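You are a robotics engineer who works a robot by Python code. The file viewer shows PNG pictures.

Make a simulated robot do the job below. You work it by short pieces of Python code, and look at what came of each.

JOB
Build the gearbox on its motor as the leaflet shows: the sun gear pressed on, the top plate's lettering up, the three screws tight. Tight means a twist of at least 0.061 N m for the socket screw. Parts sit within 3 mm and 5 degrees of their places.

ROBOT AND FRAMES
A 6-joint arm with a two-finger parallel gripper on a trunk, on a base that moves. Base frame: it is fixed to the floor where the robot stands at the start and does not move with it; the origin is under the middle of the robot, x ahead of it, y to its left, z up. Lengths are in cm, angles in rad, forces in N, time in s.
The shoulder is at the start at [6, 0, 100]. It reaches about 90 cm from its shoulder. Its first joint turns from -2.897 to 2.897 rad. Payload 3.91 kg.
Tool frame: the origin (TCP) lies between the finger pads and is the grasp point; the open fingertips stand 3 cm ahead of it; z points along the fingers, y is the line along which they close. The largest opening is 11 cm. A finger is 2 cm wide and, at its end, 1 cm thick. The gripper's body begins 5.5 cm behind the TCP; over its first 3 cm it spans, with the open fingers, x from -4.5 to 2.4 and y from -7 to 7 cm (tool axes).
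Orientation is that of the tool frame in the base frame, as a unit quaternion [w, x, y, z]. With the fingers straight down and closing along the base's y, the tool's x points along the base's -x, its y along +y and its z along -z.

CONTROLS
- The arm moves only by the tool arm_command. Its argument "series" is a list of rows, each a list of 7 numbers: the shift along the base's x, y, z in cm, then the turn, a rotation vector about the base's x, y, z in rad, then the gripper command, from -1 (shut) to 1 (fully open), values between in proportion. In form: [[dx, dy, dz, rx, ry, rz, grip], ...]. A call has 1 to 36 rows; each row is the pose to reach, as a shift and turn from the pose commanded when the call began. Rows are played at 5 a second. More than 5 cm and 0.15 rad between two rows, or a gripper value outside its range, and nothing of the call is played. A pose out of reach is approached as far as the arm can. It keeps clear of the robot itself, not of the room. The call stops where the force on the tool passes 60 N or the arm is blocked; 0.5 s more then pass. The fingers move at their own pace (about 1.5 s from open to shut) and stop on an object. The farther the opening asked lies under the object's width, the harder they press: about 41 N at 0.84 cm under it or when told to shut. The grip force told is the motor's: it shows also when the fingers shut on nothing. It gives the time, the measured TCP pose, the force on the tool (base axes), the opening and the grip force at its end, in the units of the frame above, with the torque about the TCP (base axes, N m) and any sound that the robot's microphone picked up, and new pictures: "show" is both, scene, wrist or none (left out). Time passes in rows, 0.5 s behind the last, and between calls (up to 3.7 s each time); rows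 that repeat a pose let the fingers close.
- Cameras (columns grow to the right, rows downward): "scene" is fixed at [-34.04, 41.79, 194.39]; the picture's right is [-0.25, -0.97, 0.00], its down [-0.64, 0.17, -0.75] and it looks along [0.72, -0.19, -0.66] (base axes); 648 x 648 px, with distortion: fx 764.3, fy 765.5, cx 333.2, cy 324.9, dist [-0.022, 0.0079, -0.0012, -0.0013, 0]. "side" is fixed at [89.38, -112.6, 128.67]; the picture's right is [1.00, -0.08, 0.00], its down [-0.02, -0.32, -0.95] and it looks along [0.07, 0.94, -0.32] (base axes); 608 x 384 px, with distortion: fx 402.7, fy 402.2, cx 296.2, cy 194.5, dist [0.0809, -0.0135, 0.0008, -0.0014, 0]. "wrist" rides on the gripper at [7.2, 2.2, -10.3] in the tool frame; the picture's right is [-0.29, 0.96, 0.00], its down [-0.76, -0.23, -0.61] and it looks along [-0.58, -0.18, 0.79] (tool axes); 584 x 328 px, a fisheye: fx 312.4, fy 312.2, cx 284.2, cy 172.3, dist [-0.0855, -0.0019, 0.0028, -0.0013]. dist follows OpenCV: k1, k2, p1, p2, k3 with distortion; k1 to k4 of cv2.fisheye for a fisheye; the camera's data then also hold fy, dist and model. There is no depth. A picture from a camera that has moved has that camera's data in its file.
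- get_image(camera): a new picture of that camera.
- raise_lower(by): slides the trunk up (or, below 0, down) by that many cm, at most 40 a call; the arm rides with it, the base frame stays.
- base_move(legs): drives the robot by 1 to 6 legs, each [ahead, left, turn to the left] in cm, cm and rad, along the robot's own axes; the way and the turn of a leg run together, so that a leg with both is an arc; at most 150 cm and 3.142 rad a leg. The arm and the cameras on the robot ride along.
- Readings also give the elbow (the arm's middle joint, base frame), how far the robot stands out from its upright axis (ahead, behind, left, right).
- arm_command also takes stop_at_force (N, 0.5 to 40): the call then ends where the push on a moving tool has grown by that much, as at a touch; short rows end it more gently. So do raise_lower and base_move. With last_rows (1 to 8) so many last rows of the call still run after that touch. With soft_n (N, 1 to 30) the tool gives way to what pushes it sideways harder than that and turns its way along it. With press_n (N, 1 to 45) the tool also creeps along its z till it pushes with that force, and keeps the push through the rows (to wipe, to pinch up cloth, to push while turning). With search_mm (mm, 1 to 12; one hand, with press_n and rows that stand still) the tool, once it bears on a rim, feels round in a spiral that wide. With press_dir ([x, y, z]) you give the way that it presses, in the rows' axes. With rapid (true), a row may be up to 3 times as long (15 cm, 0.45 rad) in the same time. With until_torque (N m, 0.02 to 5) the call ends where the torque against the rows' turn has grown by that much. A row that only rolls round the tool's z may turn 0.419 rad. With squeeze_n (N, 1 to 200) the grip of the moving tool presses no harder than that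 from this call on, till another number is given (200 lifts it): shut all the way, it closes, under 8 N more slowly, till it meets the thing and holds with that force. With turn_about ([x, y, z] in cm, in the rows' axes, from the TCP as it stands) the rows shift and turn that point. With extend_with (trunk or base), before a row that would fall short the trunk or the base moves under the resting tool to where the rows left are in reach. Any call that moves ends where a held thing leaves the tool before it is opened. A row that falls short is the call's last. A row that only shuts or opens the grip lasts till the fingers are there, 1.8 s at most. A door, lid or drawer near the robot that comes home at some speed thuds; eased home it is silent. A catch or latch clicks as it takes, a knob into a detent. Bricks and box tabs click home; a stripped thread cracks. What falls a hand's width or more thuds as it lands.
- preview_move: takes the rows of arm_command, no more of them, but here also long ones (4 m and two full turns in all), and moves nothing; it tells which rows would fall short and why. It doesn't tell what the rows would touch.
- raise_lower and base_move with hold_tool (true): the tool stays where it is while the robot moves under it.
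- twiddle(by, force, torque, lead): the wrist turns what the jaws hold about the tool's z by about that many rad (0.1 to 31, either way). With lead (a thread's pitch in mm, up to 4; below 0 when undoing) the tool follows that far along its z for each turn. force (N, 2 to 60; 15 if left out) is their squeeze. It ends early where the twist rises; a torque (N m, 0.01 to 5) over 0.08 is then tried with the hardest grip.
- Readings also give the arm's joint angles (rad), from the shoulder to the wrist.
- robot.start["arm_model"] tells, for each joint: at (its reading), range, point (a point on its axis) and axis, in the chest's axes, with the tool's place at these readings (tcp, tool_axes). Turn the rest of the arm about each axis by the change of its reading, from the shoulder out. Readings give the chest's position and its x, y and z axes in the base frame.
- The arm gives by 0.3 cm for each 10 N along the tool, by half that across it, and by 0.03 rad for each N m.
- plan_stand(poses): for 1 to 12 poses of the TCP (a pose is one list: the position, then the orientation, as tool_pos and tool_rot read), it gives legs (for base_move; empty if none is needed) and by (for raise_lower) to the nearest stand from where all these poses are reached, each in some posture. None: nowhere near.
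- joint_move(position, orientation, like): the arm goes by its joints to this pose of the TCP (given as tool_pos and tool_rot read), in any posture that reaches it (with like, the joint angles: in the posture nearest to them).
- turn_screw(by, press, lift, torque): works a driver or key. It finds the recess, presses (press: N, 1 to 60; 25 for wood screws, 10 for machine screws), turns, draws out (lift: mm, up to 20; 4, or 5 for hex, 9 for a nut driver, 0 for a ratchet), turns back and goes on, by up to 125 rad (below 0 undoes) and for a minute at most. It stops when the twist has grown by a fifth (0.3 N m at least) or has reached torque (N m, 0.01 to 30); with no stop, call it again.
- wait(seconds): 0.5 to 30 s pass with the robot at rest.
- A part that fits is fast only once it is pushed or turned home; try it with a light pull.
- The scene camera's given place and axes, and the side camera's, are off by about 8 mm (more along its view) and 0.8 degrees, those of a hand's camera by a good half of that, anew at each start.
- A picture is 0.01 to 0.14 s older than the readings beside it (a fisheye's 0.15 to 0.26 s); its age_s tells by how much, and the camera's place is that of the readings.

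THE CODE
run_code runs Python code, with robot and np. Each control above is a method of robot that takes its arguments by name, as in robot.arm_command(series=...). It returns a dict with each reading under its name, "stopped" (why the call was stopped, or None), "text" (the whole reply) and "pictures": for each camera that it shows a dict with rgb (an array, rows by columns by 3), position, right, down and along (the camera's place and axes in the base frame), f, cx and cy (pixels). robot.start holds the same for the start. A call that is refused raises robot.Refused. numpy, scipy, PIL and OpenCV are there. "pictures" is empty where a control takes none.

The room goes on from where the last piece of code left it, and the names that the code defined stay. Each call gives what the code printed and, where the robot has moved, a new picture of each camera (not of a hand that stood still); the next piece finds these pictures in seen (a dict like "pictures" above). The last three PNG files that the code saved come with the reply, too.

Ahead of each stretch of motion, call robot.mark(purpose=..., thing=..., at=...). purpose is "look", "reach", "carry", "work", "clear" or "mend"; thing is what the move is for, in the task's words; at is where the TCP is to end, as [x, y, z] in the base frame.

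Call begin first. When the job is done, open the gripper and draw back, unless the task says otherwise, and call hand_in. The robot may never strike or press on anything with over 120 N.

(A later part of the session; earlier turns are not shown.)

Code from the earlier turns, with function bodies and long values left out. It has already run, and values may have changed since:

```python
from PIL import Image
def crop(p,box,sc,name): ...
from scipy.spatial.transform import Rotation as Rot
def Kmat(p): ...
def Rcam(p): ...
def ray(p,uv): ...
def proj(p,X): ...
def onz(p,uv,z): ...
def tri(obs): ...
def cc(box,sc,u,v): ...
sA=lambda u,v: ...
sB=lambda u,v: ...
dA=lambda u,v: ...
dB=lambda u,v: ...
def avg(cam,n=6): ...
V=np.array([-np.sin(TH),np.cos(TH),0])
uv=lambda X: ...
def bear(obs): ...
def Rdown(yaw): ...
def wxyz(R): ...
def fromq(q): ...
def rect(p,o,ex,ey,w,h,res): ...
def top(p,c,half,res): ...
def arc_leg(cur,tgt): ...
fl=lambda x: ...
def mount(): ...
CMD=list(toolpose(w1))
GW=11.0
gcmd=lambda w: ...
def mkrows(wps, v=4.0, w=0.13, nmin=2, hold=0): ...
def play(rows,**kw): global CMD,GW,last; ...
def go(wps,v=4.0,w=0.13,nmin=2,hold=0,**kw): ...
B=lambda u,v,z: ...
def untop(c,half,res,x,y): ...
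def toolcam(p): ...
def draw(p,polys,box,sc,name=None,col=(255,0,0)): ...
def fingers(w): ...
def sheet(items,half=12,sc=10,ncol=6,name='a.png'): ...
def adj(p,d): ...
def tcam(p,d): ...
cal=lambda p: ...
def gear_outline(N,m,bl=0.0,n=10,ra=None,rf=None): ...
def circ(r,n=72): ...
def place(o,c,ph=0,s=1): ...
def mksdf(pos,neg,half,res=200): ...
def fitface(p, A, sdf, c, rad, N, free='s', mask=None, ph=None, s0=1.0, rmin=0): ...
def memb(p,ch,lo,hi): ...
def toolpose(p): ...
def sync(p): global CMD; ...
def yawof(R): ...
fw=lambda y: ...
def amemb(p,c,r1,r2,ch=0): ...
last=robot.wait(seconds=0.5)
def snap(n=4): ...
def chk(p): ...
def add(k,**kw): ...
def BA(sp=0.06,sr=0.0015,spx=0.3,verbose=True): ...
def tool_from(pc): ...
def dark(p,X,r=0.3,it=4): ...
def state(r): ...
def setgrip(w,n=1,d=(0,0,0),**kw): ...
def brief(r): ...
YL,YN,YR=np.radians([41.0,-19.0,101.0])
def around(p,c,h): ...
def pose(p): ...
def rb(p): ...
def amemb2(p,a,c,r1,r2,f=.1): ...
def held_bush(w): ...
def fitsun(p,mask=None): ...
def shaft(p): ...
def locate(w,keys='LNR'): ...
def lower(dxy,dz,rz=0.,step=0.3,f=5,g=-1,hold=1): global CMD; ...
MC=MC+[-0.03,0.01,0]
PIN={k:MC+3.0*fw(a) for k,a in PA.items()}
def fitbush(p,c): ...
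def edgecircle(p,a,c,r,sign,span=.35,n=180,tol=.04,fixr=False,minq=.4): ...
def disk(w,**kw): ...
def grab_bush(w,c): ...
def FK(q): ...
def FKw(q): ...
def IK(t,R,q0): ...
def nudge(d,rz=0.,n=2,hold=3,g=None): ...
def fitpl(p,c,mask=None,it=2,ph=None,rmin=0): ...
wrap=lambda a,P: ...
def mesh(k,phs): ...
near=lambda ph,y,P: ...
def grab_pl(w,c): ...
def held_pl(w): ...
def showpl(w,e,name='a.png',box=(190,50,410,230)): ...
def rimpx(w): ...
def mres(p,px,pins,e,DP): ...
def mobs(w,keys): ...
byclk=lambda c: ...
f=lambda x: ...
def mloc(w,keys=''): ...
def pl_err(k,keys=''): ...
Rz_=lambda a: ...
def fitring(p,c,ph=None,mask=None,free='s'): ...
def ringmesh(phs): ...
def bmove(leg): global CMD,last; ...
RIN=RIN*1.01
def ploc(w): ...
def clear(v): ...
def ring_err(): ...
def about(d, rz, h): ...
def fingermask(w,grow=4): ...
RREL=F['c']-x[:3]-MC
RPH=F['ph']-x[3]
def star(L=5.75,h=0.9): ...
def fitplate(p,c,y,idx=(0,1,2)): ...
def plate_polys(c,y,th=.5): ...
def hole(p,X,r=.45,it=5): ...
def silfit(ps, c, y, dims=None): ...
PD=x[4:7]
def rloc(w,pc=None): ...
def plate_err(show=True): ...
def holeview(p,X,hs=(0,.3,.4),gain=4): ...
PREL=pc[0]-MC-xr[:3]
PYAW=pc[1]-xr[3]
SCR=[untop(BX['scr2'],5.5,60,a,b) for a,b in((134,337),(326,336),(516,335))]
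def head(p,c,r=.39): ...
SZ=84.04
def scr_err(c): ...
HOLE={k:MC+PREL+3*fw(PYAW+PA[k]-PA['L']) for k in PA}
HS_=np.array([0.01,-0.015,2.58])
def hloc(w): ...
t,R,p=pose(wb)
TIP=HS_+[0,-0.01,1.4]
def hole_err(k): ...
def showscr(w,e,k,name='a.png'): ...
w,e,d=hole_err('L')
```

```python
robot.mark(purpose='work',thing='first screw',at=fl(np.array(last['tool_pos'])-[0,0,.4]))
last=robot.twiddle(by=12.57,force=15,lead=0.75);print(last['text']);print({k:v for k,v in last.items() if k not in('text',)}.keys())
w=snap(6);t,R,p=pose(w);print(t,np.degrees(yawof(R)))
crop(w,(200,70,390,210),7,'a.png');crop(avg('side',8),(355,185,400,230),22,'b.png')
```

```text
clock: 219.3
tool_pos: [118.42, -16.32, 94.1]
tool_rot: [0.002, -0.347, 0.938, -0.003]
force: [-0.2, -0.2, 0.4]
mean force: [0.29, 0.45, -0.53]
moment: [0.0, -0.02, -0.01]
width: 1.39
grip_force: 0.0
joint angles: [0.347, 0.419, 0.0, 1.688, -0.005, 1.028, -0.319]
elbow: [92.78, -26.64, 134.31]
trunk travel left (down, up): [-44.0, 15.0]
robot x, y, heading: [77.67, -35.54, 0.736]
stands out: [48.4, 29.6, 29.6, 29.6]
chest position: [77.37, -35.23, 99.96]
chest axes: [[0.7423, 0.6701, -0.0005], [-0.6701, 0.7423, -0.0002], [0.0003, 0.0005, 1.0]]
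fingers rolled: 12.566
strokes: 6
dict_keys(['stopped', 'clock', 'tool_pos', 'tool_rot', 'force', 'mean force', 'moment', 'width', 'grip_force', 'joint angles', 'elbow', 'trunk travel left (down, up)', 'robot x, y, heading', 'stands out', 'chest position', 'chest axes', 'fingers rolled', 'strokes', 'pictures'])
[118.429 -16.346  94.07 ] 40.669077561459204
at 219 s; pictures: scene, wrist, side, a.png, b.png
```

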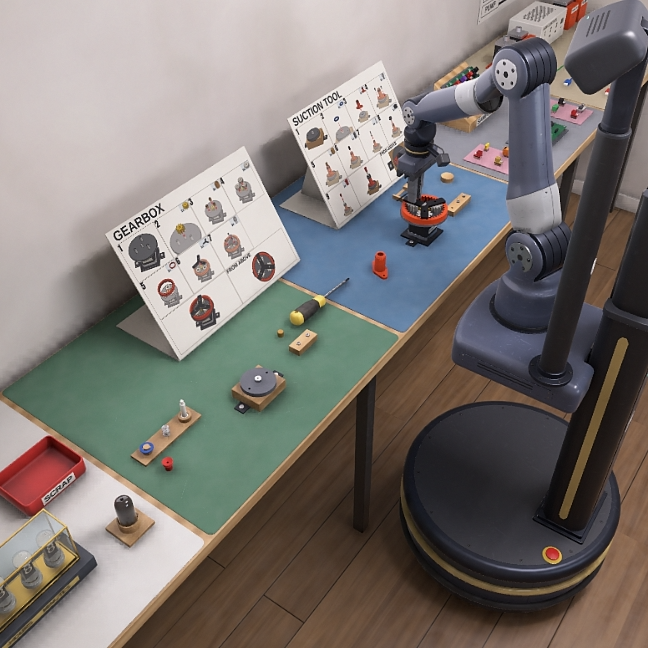

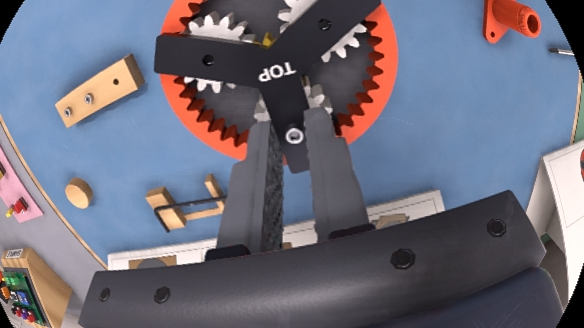

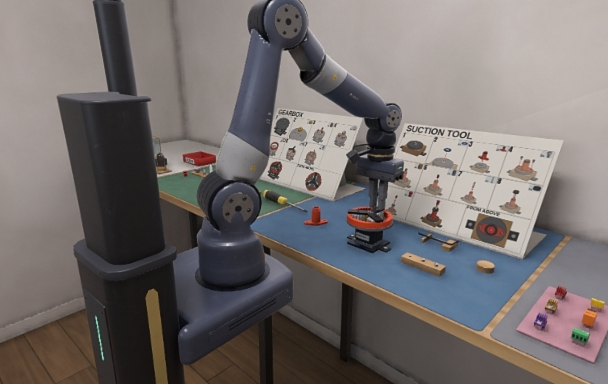

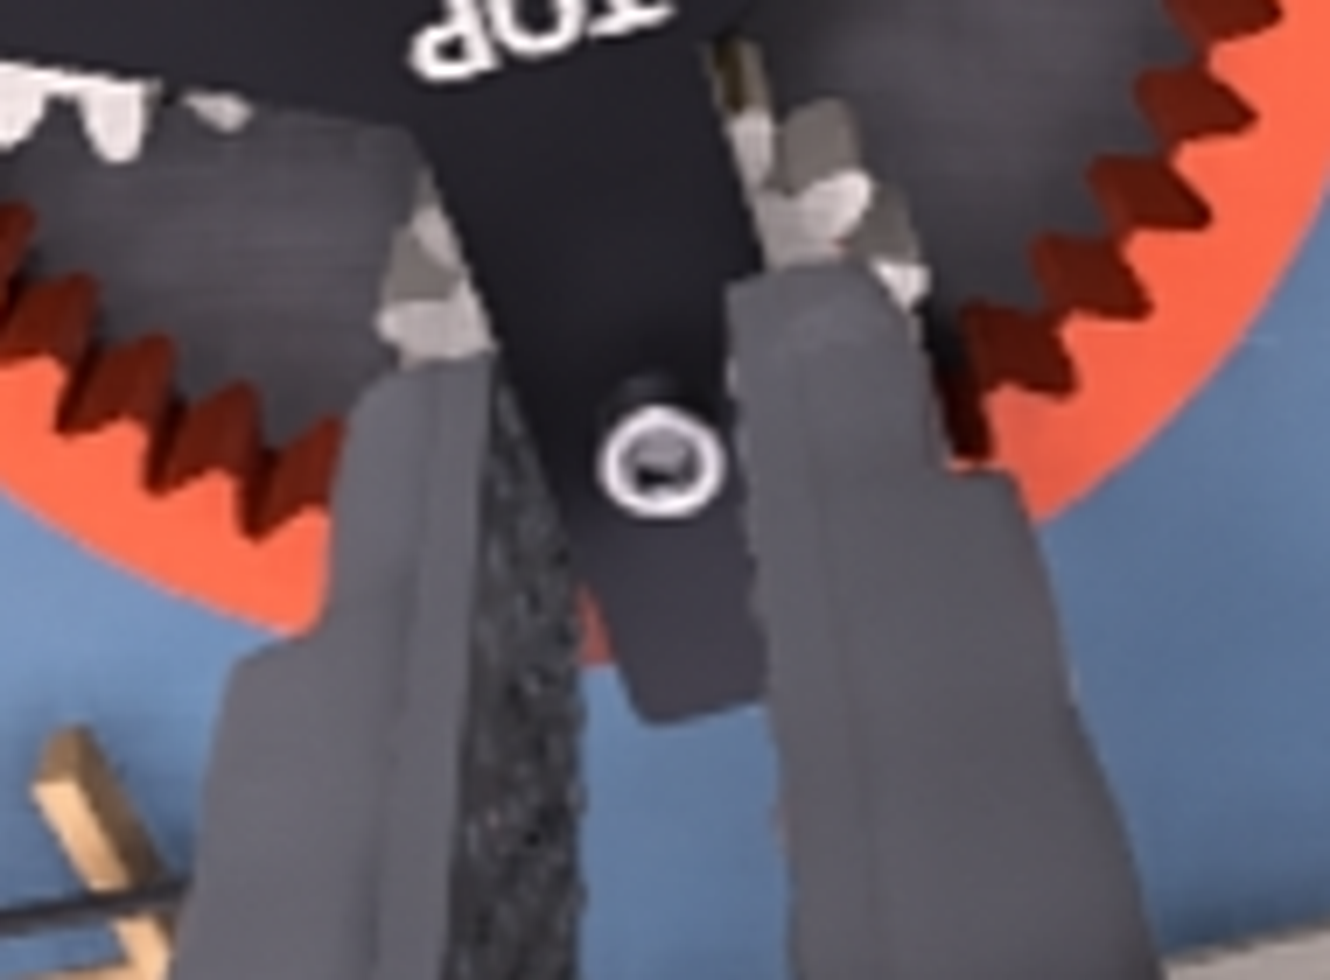

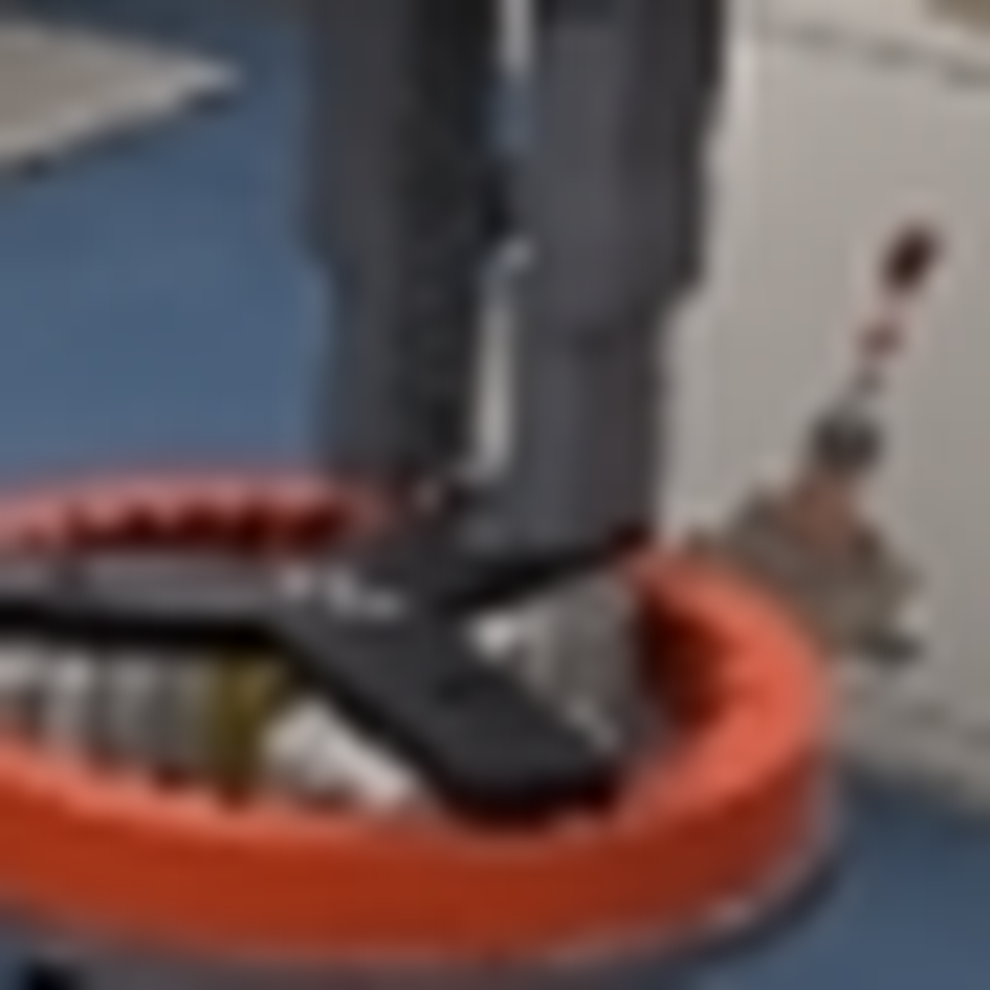

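```python
import io,contextlib
def quiet(f,*a,**k):
    with contextlib.redirect_stdout(io.StringIO()): return f(*a,**k)
def headh(w,k,q=None,e=None,h0=.65):
    t,R,p=pose(w);e=quiet(hloc,w) if e is None else e;A=np.r_[PIN[k][:2],HOLE[k][2]]+e
    if q is None: q=proj(p,head(p,A+[0,0,h0]))
    D=ray(p,q);o=p['position'];s=((A-o)[:2]@D[:2])/(D[:2]@D[:2]);X=o+s*D
    print(k,'head top above plate %.3f'%(X[2]-A[2]),'side miss',(X-A)[:2],'| head in tool',R.inv().apply(X-t),'tips above plate %.3f'%(t[2]-3-A[2]));return X[2]-A[2],A,X
headh(byclk(190.7),'L',cc((265,95),12,332,492));hh,A,X=headh(w,'L')
q=dict(p);q['rgb']=(255*(p['rgb']/255.)**.45).astype(np.uint8)
Image.fromarray(np.hstack([draw(q,pl_,(275,110,315,155),16) for pl_ in([],[place(circ(.41),X),place(circ(.41),X-[0,0,.45]),place(circ(.27),A)])])).save('a.png')
```

```text
L head top above plate 0.778 side miss [ 0.037 -0.073] | head in tool [ 0.028 -0.028  2.648] tips above plate 0.426
head (array([118.42 , -16.308,  91.434]), np.float64(0.393), 44, np.float64(0.013))
L head top above plate 0.657 side miss [ 0.028 -0.056] | head in tool [-0.006  0.053  2.628] tips above plate 0.286
at 219 s; pictures: a.png
```

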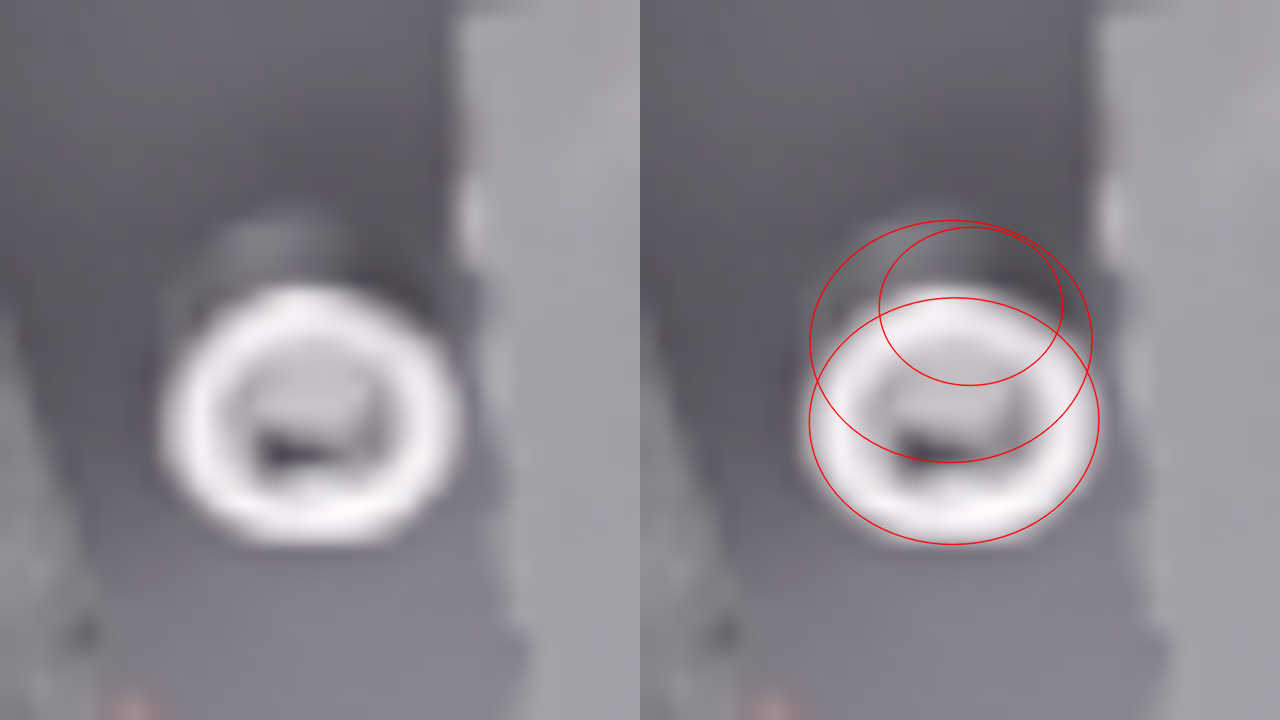

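```python
last=robot.twiddle(by=26,force=15,lead=0.6,torque=0.1);print(last['text'],last['stopped'])
w=snap(6);t,R,p=pose(w);print(t,np.degrees(yawof(R)))
hh,A,X=headh(w,'L',h0=.45)
crop(w,(200,70,390,210),7,'a.png')
```

```text
clock: 270.5
tool_pos: [118.41, -16.22, 94.06]
tool_rot: [-0.002, 0.81, -0.587, 0.001]
force: [0.3, -0.3, 0.0]
mean force: [-0.4, -0.12, 0.73]
moment: [-0.03, 0.0, 0.01]
width: 1.41
grip_force: 0.1
joint angles: [0.351, 0.421, 0.0, 1.693, 0.002, 1.025, -1.506]
elbow: [92.78, -26.64, 134.31]
trunk travel left (down, up): [-44.0, 15.0]
robot x, y, heading: [77.67, -35.54, 0.736]
stands out: [49.2, 29.6, 29.6, 29.6]
chest position: [77.37, -35.23, 99.96]
chest axes: [[0.7422, 0.6702, -0.0005], [-0.6702, 0.7422, -0.0001], [0.0003, 0.0005, 1.0]]
fingers rolled: 19.67
strokes: 10
stopped: the twist at the wrist rose to the torque asked for the twist at the wrist rose to the torque asked for
[118.44  -16.165  94.081] 108.16310685994185
head (array([118.464, -16.205,  91.412]), np.float64(0.387), 34, np.float64(0.01))
L head top above plate 0.236 side miss [0.06  0.004] | head in tool [-0.075 -0.03   2.884] tips above plate 0.120
at 271 s; pictures: scene, wrist, side, a.png
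```

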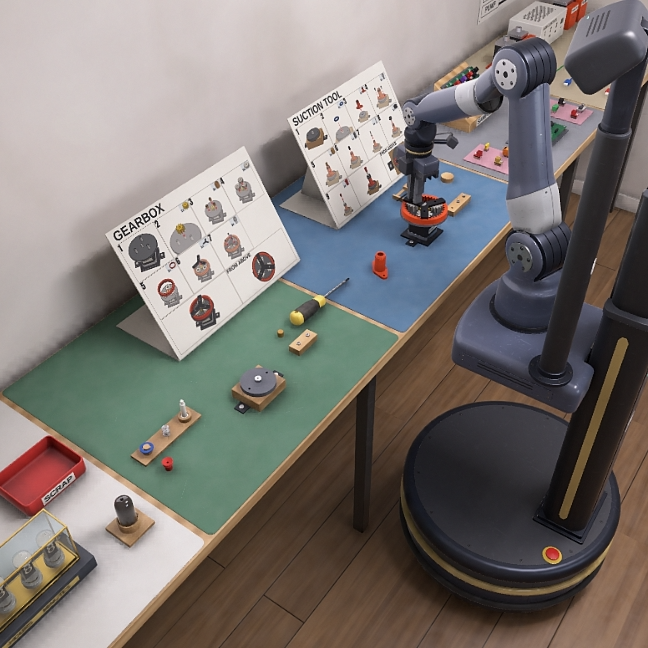

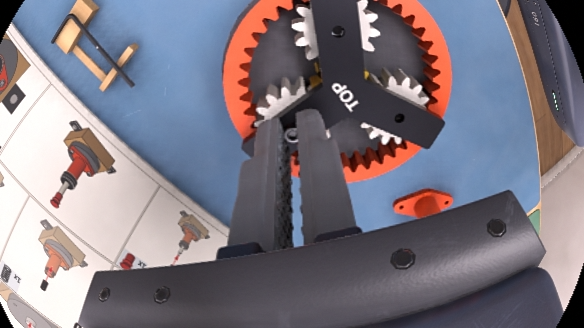

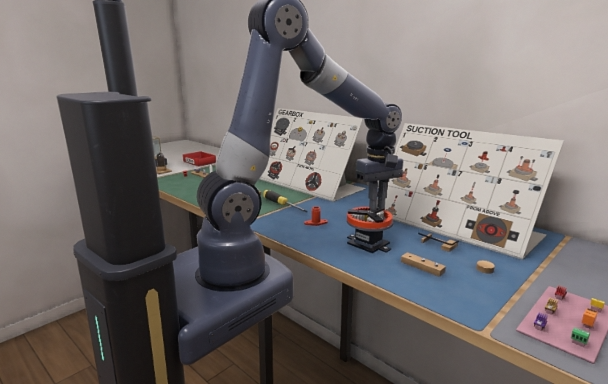

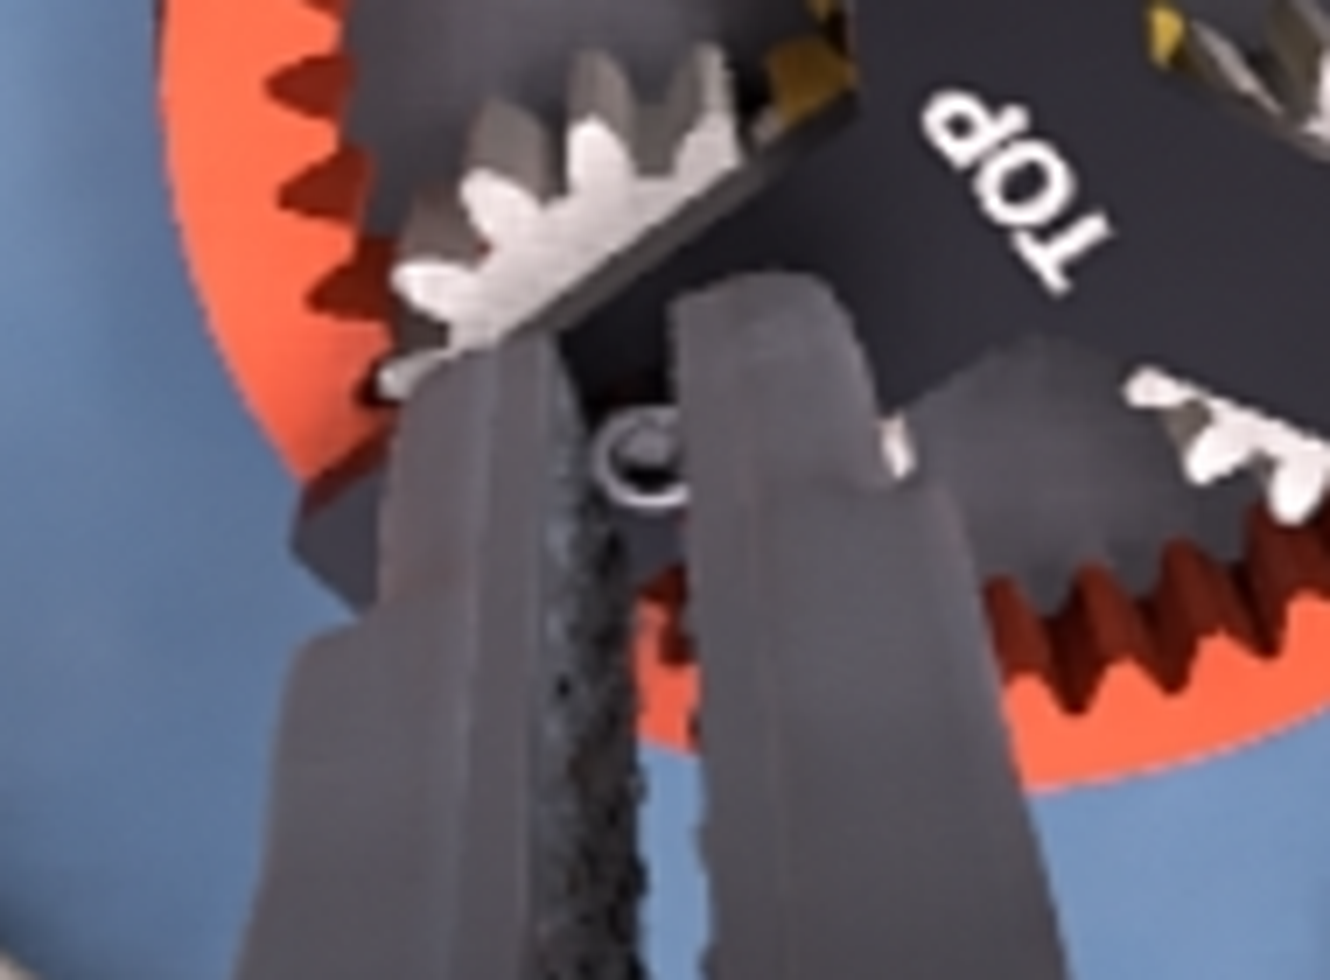

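```python
hloc(w)
def resync(w,dz=0):
    global CMD,GW
    t,R,p=pose(w);CMD=[t+[0,0,dz],Rdown(yawof(R))];GW=last['width']
resync(w,-.05)
robot.mark(purpose='clear',thing='first screw',at=fl(CMD[0]+[0,0,2.5]))
go([(CMD[0]+[0,0,2.5],None,2.0)],v=2,hold=3)
w=snap(6);chk(w);t,R,p=pose(w);e=hloc(w);hh,A,X=headh(w,'L',e=e,h0=.45);wL=w
for k in 'NR': print(k,hole(p,HOLE[k]+e)-HOLE[k]-e)
q=dict(p);q['rgb']=(255*(p['rgb']/255.)**.5).astype(np.uint8)
Image.fromarray(np.hstack([draw(q,pl_,around(p,X,22),15) for pl_ in([],[place(circ(.41),X),place(circ(.41),X-[0,0,.45])])])).save('a.png')
draw(q,plate_polys(MC+PREL+e,PYAW,PD[2])+[place(RIN,MC+RREL+e,RPH)],(215,0,445,165),6,'b.png');
crop(avg('side',8),(345,195,400,235),22,'c.png')
```

```text
sil [116.185 -18.129  90.965] 40.93 [ 5.572  0.941  0.586 -0.    -0.   ] [39] 0.009
{'c': array([116.001, -18.076,  90.037]), 'ph': np.float64(0.048408640642061546), 'deg': np.float64(2.77), 's': 1.0, 'off': np.float64(0.002), 'blur': np.float64(0.34), 'rms': np.float64(0.167)}
plate e [0.057 0.156 0.077] ring e [-0.056  0.242  0.071]
clock: 271.6 | tool_pos: [118.35, -16.39, 96.55] | tool_rot: [-0.002, 0.81, -0.587, 0.001] | force: [-0.3, -0.3, -0.7] | mean force: [-0.09, -0.36, 0.07] | moment: [0.02, 0.03, 0.0] | width: 2.02 | grip_force: 0.0 | joint angles: [0.351, 0.38, 0.0, 1.656, 0.002, 1.1, -1.506] | stopped: None
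cam tool [118.528 -16.188  96.595] -cmd [ 0.088 -0.023  0.063] [ 2.932 -3.299  0.498] | read-cmd [-0.09  -0.225  0.019] [ 2.065 -3.965 -0.421]
sil [116.163 -18.18   90.922] 40.92 [ 5.572  0.941  0.586 -0.     0.   ] [48] 0.009
{'c': array([115.978, -18.13 ,  89.953]), 'ph': np.float64(0.048578196668466696), 'deg': np.float64(2.78), 's': 1.0, 'off': np.float64(-0.006), 'blur': np.float64(0.34), 'rms': np.float64(0.116)}
plate e [0.034 0.106 0.034] ring e [-0.079  0.187 -0.014]
head (array([118.445, -16.241,  91.348]), np.float64(0.399), 48, np.float64(0.011))
L head top above plate 0.227 side miss [0.064 0.004] | head in tool [-0.145 -0.025  5.448] tips above plate 2.675
N [ 0.042 -0.011  0.   ]
R [ 0.055 -0.042  0.   ]
at 272 s; pictures: scene, wrist, side, a.png, b.png, c.png
```

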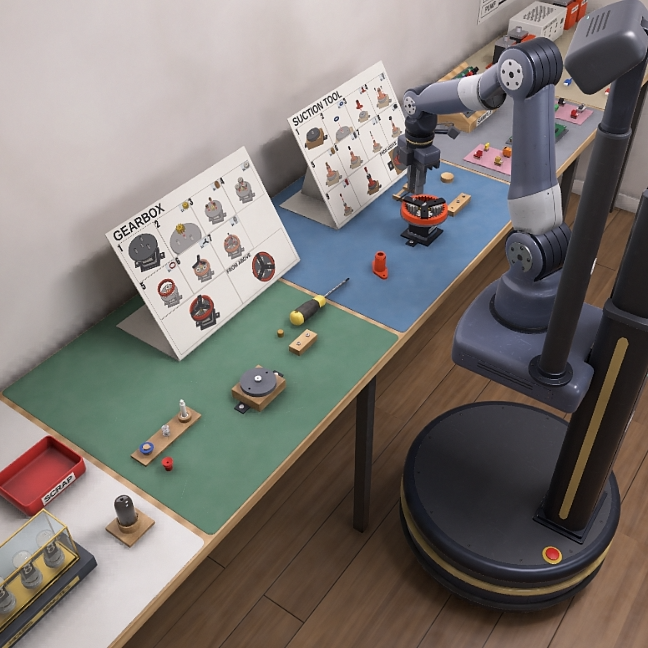

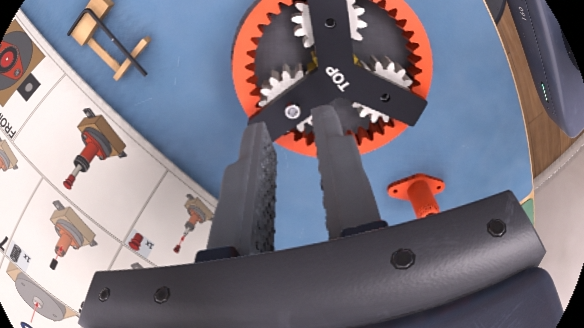

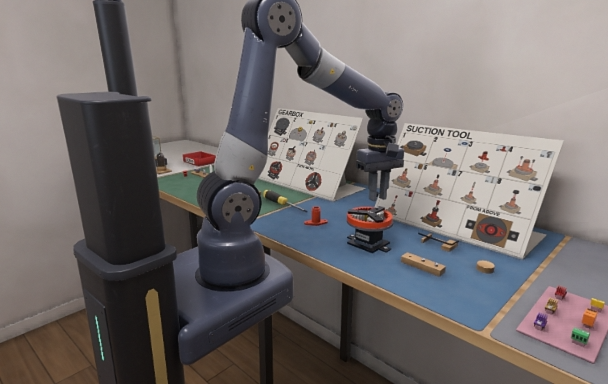

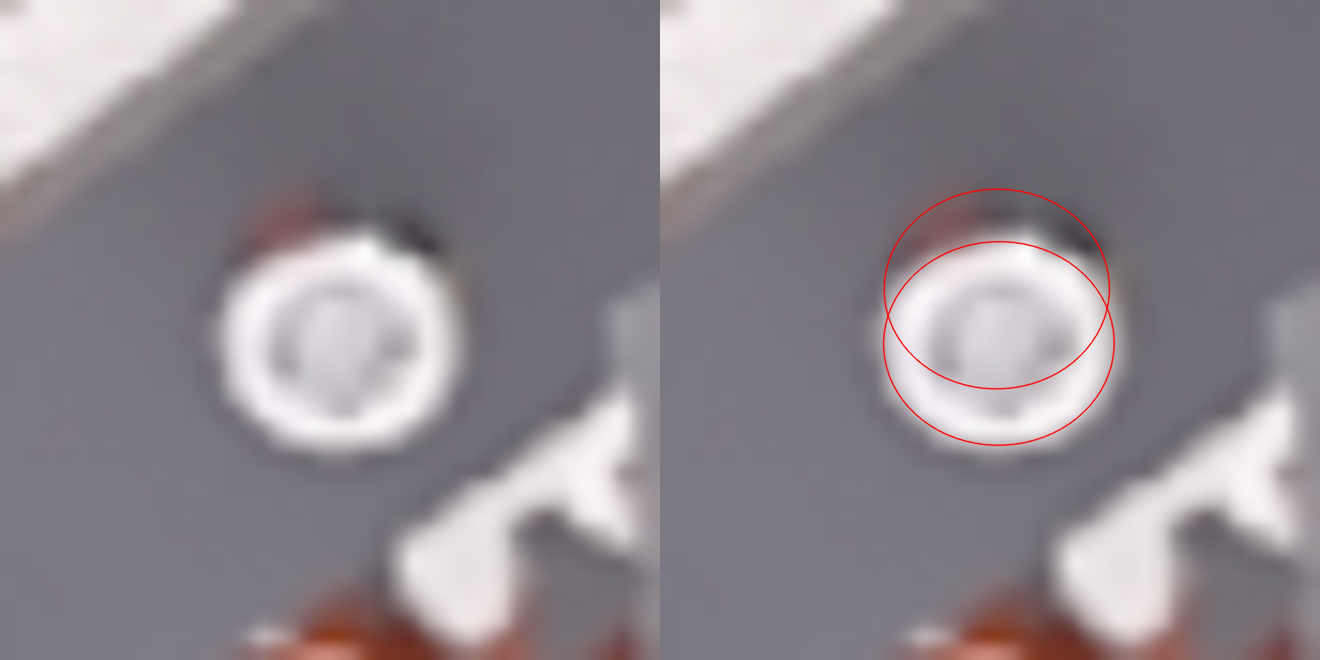

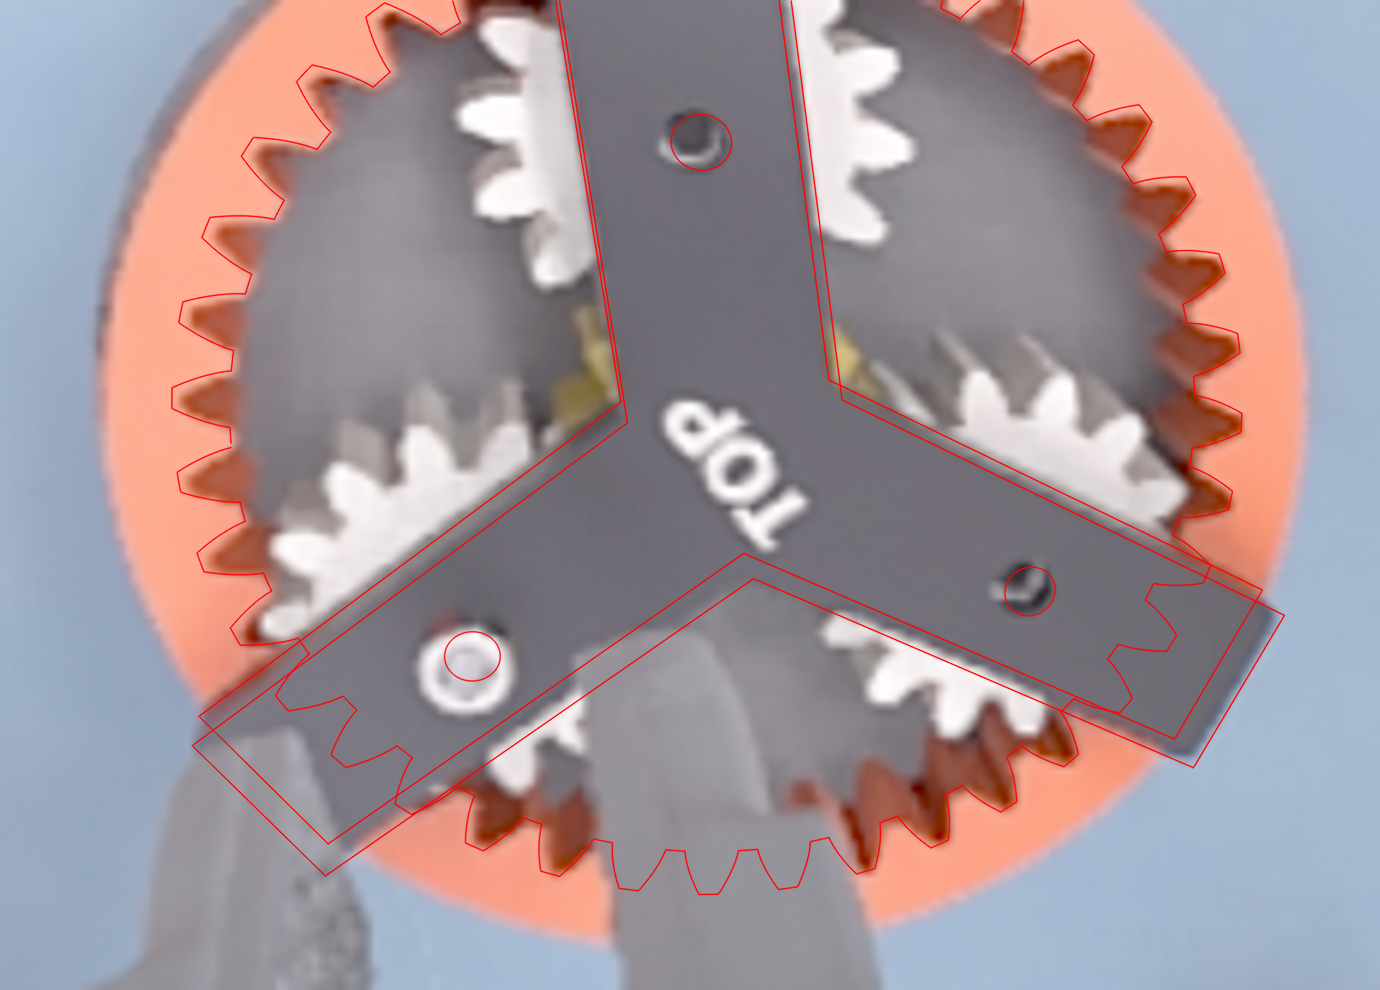

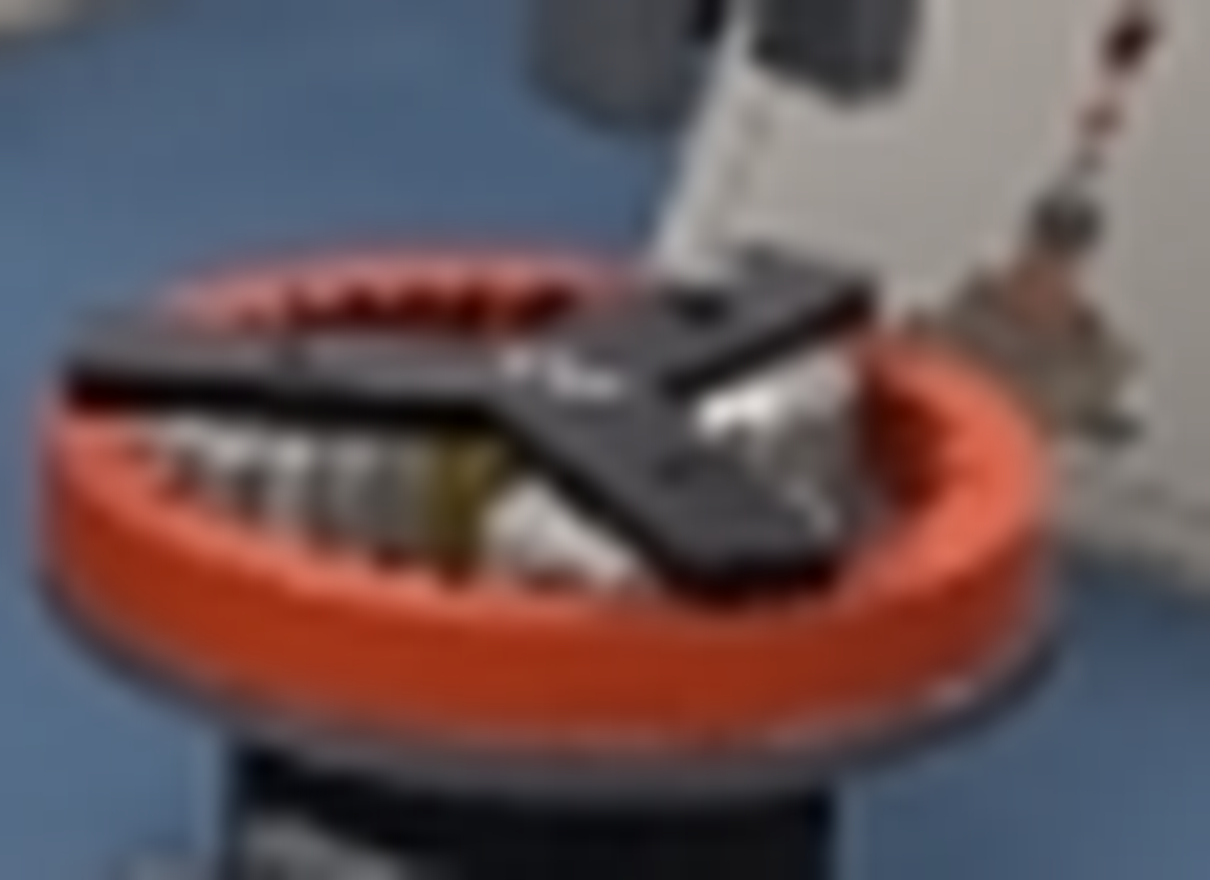

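```python
def ploc2(w):
    t,R,p=pose(w);x=silfit([p],MC+PREL,PYAW,PD);return x[:3]+np.r_[x[7:9],0]-MC-PREL,x[3]
rows_=[]
for ww in(byclk(190.7),byclk(219.3),byclk(270.5),wL):
    t,R,p=pose(ww);e,y=ploc2(ww);c=MC+PREL+e;rows_.append(np.vstack([holeview(p,c+3*fw(y+i*2*np.pi/3),hs=(0,.4),gain=2.5) for i in(1,2)]))
im=Image.fromarray(np.hstack(rows_));im.resize((1400,700)).save('a.png')
hloc(byclk(219.3))
```

```text
sil [116.14  -18.233  90.886] 40.91 [ 5.572  0.941  0.586 -0.     0.   ] [42] 0.009
sil [116.124 -18.26   90.779] 40.93 [ 5.572  0.941  0.586 -0.    -0.   ] [41] 0.009
sil [116.185 -18.129  90.965] 40.93 [ 5.572  0.941  0.586 -0.    -0.   ] [39] 0.009
sil [116.163 -18.18   90.922] 40.92 [ 5.572  0.941  0.586 -0.     0.   ] [48] 0.009
sil [116.124 -18.26   90.779] 40.93 [ 5.572  0.941  0.586 -0.    -0.   ] [41] 0.009
{'c': array([116.048, -18.288,  89.869]), 'ph': np.float64(0.0506174882378585), 'deg': np.float64(2.9), 's': 1.0, 'off': np.float64(-0.004), 'blur': np.float64(0.4), 'rms': np.float64(0.103)}
plate e [-0.005  0.025 -0.109] ring e [-0.009  0.029 -0.098]
at 272 s; pictures: a.png
```

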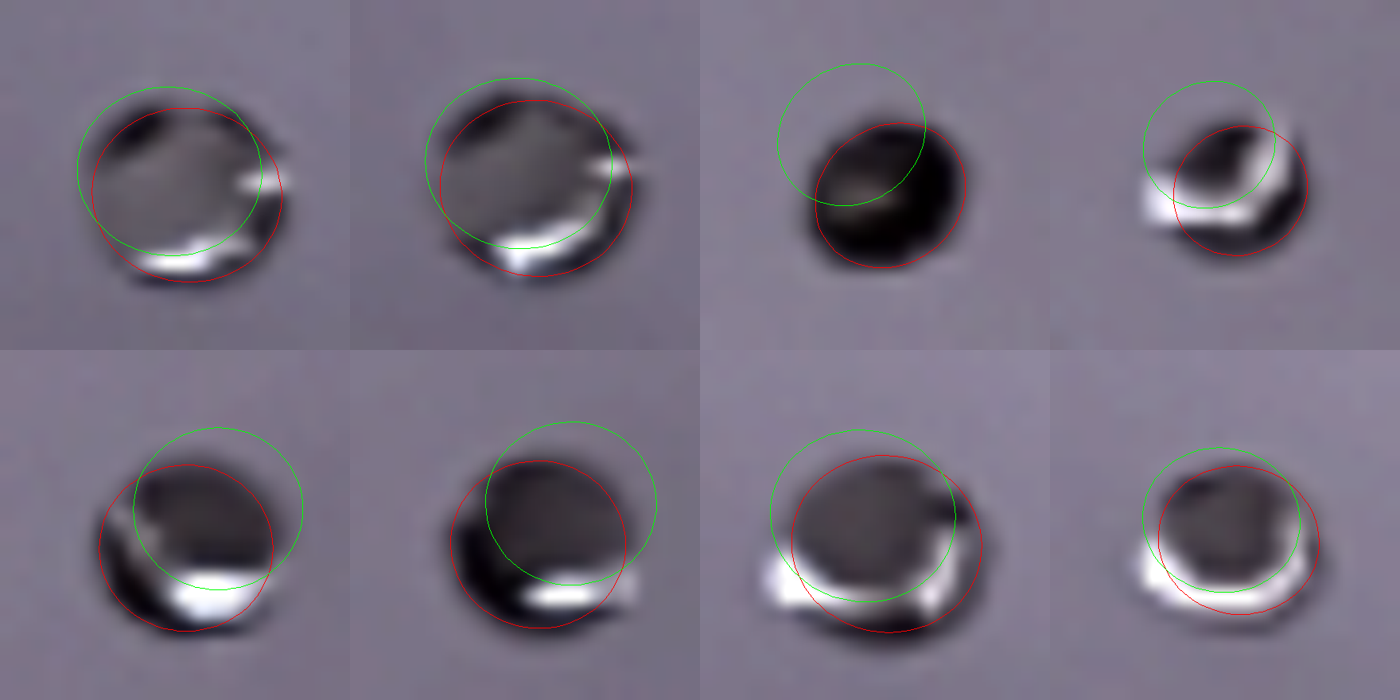

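```python
def scr_err(c):
    w=snap(4);t,R,p=pose(w);c=head(p,np.r_[c[:2],SZ]);h=R.inv().apply(c-t);print('in tool',h,R.apply([0,0,1]));return w,c,c-(t+R.apply([0,-0.02,2.62])),h
def fetch_screw(i,name):
    robot.mark(purpose='reach',thing=name,at=fl(SCR[i]+[0,0,2.6]))
    H=SCR[i]+[0.02,-0.03,4.2]
    go([((CMD[0]+H)/2*[1,1,0]+[0,0,96]-1.0*V,Rdown((yawof(CMD[1])+2*YL)/3),None),(H+[0,0,3],Rdown(YL),2.0),(H,None,None)],v=3,hold=3)
    w,c,d,h=scr_err(SCR[i]);chk(w);assert np.linalg.norm(d[:2])<.45
    nudge(np.r_[d[:2]*.55,d[2]+.2],n=3)
    w,c,d,h=scr_err(c)
    nudge(np.r_[d[:2]*.55,min(d[2]*.8,0)],n=2,g=gcmd(1.5))
    return scr_err(c)
w,c,d,h=fetch_screw(1,'second screw');t,R,p=pose(w)
draw(p,[place(circ(.41),c),place(circ(.41),c-[0,0,.45])],(240,90,350,170),11,'a.png');
```

```text
clock: 274.9 | tool_pos: [125.46, -31.38, 88.27] | tool_rot: [0.003, -0.352, 0.936, -0.002] | force: [-0.6, -0.1, 0.2] | mean force: [0.34, 0.11, -0.09] | moment: [-0.02, -0.01, -0.01] | width: 2.02 | grip_force: 0.2 | joint angles: [0.738, 0.616, 0.0, 1.602, -0.002, 0.915, -0.723] | stopped: None
head (array([125.433, -31.304,  84.04 ]), np.float64(0.384), 48, np.float64(0.014))
in tool [0.054 0.136 4.183] [ 0.007 -0.002 -1.   ]
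cam tool [125.605 -31.342  88.178] -cmd [ 0.118  0.001 -0.113] [-2.886 -7.771  1.84 ] | read-cmd [-0.027 -0.037 -0.022] [-1.645 -7.021  3.829]
clock: 276.2 | tool_pos: [125.27, -31.52, 86.79] | tool_rot: [0.003, -0.352, 0.936, -0.002] | force: [0.3, 0.0, -1.3] | mean force: [-0.14, 0.29, -0.18] | moment: [0.0, 0.03, -0.01] | width: 2.02 | grip_force: 0.0 | joint angles: [0.742, 0.637, 0.0, 1.621, -0.002, 0.874, -0.724] | stopped: None
head (array([125.439, -31.299,  84.04 ]), np.float64(0.388), 48, np.float64(0.01))
in tool [-0.202  0.041  2.799] [ 0.007 -0.001 -1.   ]
clock: 277.6 | tool_pos: [125.47, -31.42, 86.76] | tool_rot: [0.003, -0.352, 0.936, -0.002] | force: [-1.3, 0.4, 0.0] | mean force: [0.01, -0.07, -0.02] | moment: [-0.01, 0.01, 0.03] | width: 1.54 | grip_force: 0.1 | joint angles: [0.738, 0.642, 0.0, 1.616, -0.002, 0.876, -0.721] | stopped: None
head (array([125.445, -31.344,  84.04 ]), np.float64(0.377), 46, np.float64(0.015))
in tool [0.003 0.037 2.697] [ 0.007 -0.002 -1.   ]
at 278 s; pictures: scene, wrist, side, a.png
```

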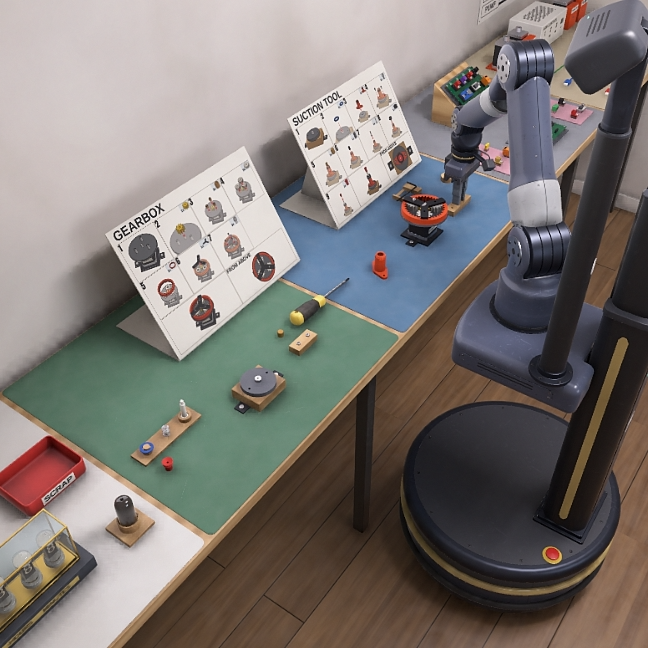

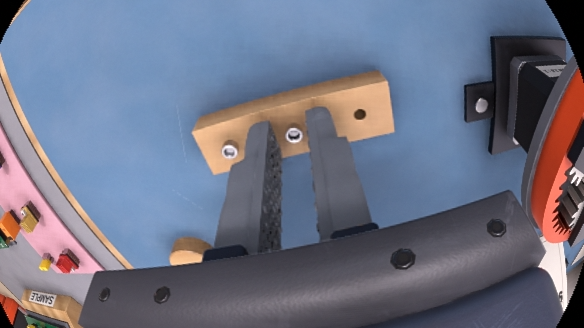

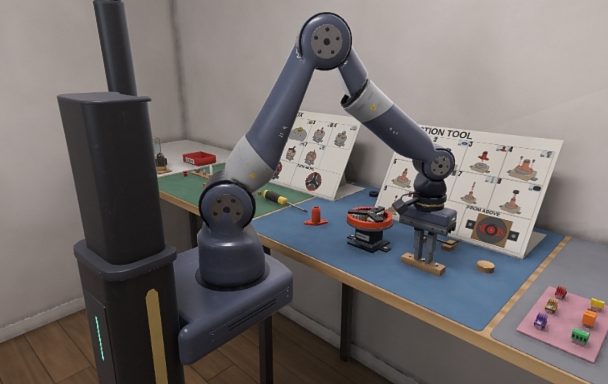

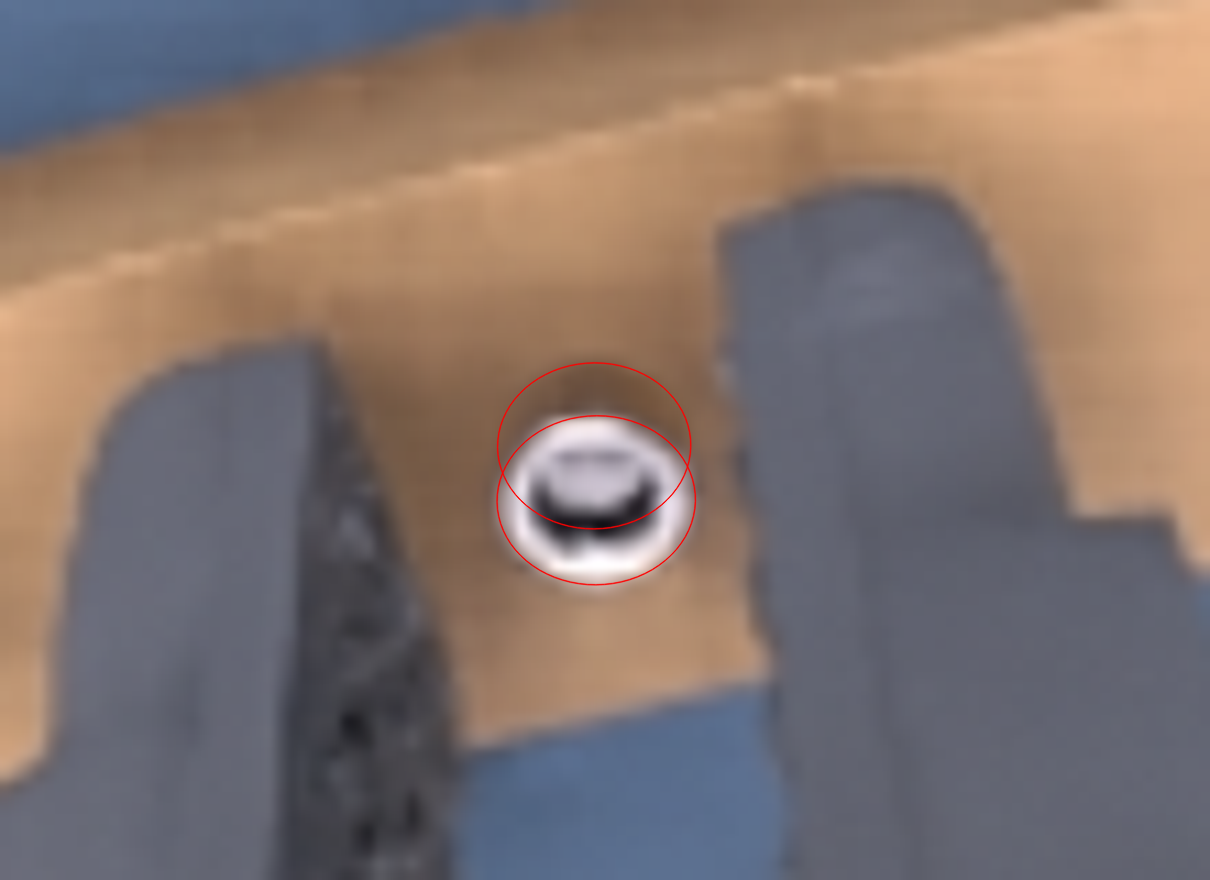

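```python
def grip_carry(k,name,c,dz):
    global HS_,TIP
    setgrip(0,n=4,d=[0,0,dz],squeeze_n=30)
    wg,c,d,h=scr_err(c);assert .5<last['width']<.85
    HS_=np.array([h[0],-0.015,h[2]]);TIP=HS_+[0,-0.01,1.4]
    CMD[1]=Rot.from_rotvec(np.r_[((pose(wg)[1]*CMD[1].inv()).as_rotvec()*.6)[:2],0])*CMD[1]
    T=HOLE[k]+[0,0,1.0]-Rdown(YL).apply(TIP)
    robot.mark(purpose='carry',thing=name,at=fl(T-[0,0,1.55]))
    c0=CMD[0].copy();rows=[[0,0,z,0,0,0,-1] for z in(.25,.7,1.4)]
    CMD[0]=c0+[0,0,1.4];r2=mkrows([(c0+[0,0,7],None,None),(B(74.6,-99,96.7),None,None),(T+[0,0,1],Rdown(YL),None),(T,None,None)],v=2.6,hold=4);CMD[0]=c0
    play(rows+[[q[0],q[1],q[2]+1.4]+q[3:] for q in r2])
    w,e,d=hole_err(k);chk(w);showscr(w,e,k);return w,e,d
w,e,d=grip_carry('N','second screw',c,-0.06)
```

```text
clock: 279.0 | tool_pos: [125.42, -31.36, 86.82] | tool_rot: [0.003, -0.352, 0.936, -0.003] | force: [-0.6, 0.5, 0.3] | mean force: [0.1, 0.11, 0.17] | moment: [-0.03, 0.0, 0.01] | width: 0.62 | grip_force: 35.8 | joint angles: [0.737, 0.644, 0.0, 1.613, -0.002, 0.878, -0.719] | stopped: None
head (array([125.463, -31.267,  84.04 ]), np.float64(0.395), 32, np.float64(0.016))
in tool [-0.013  0.     2.783] [ 0.007 -0.003 -1.   ]
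clock: 283.5 | tool_pos: [113.18, -17.37, 96.18] | tool_rot: [0.003, -0.352, 0.936, -0.003] | force: [0.2, 0.5, -0.2] | mean force: [0.05, 0.0, -0.07] | moment: [0.03, -0.01, -0.02] | width: 0.61 | grip_force: 35.7 | joint angles: [0.321, 0.262, 0.0, 1.826, -0.005, 1.049, -0.302] | stopped: None
sil [116.14  -18.196  90.933] 41.08 [5.572 0.941 0.586 0.    0.   ] [36] 0.008
{'c': array([116.116, -18.223,  90.029]), 'ph': np.float64(0.04870119647572788), 'deg': np.float64(2.79), 's': 1.0, 'off': np.float64(0.001), 'blur': np.float64(0.41), 'rms': np.float64(0.165)}
plate e [0.011 0.089 0.046] ring e [0.059 0.094 0.062]
err [-0.071  0.206 -1.087] [ 0.008 -0.002 -1.   ]
cam tool [113.503 -17.427  96.242] -cmd [ 0.236 -0.132  0.172] [-1.319 -7.592  1.724] | read-cmd [-0.087 -0.076  0.11 ] [-3.519 -7.721  3.829]
at 284 s; pictures: scene, wrist, side, a.png
```

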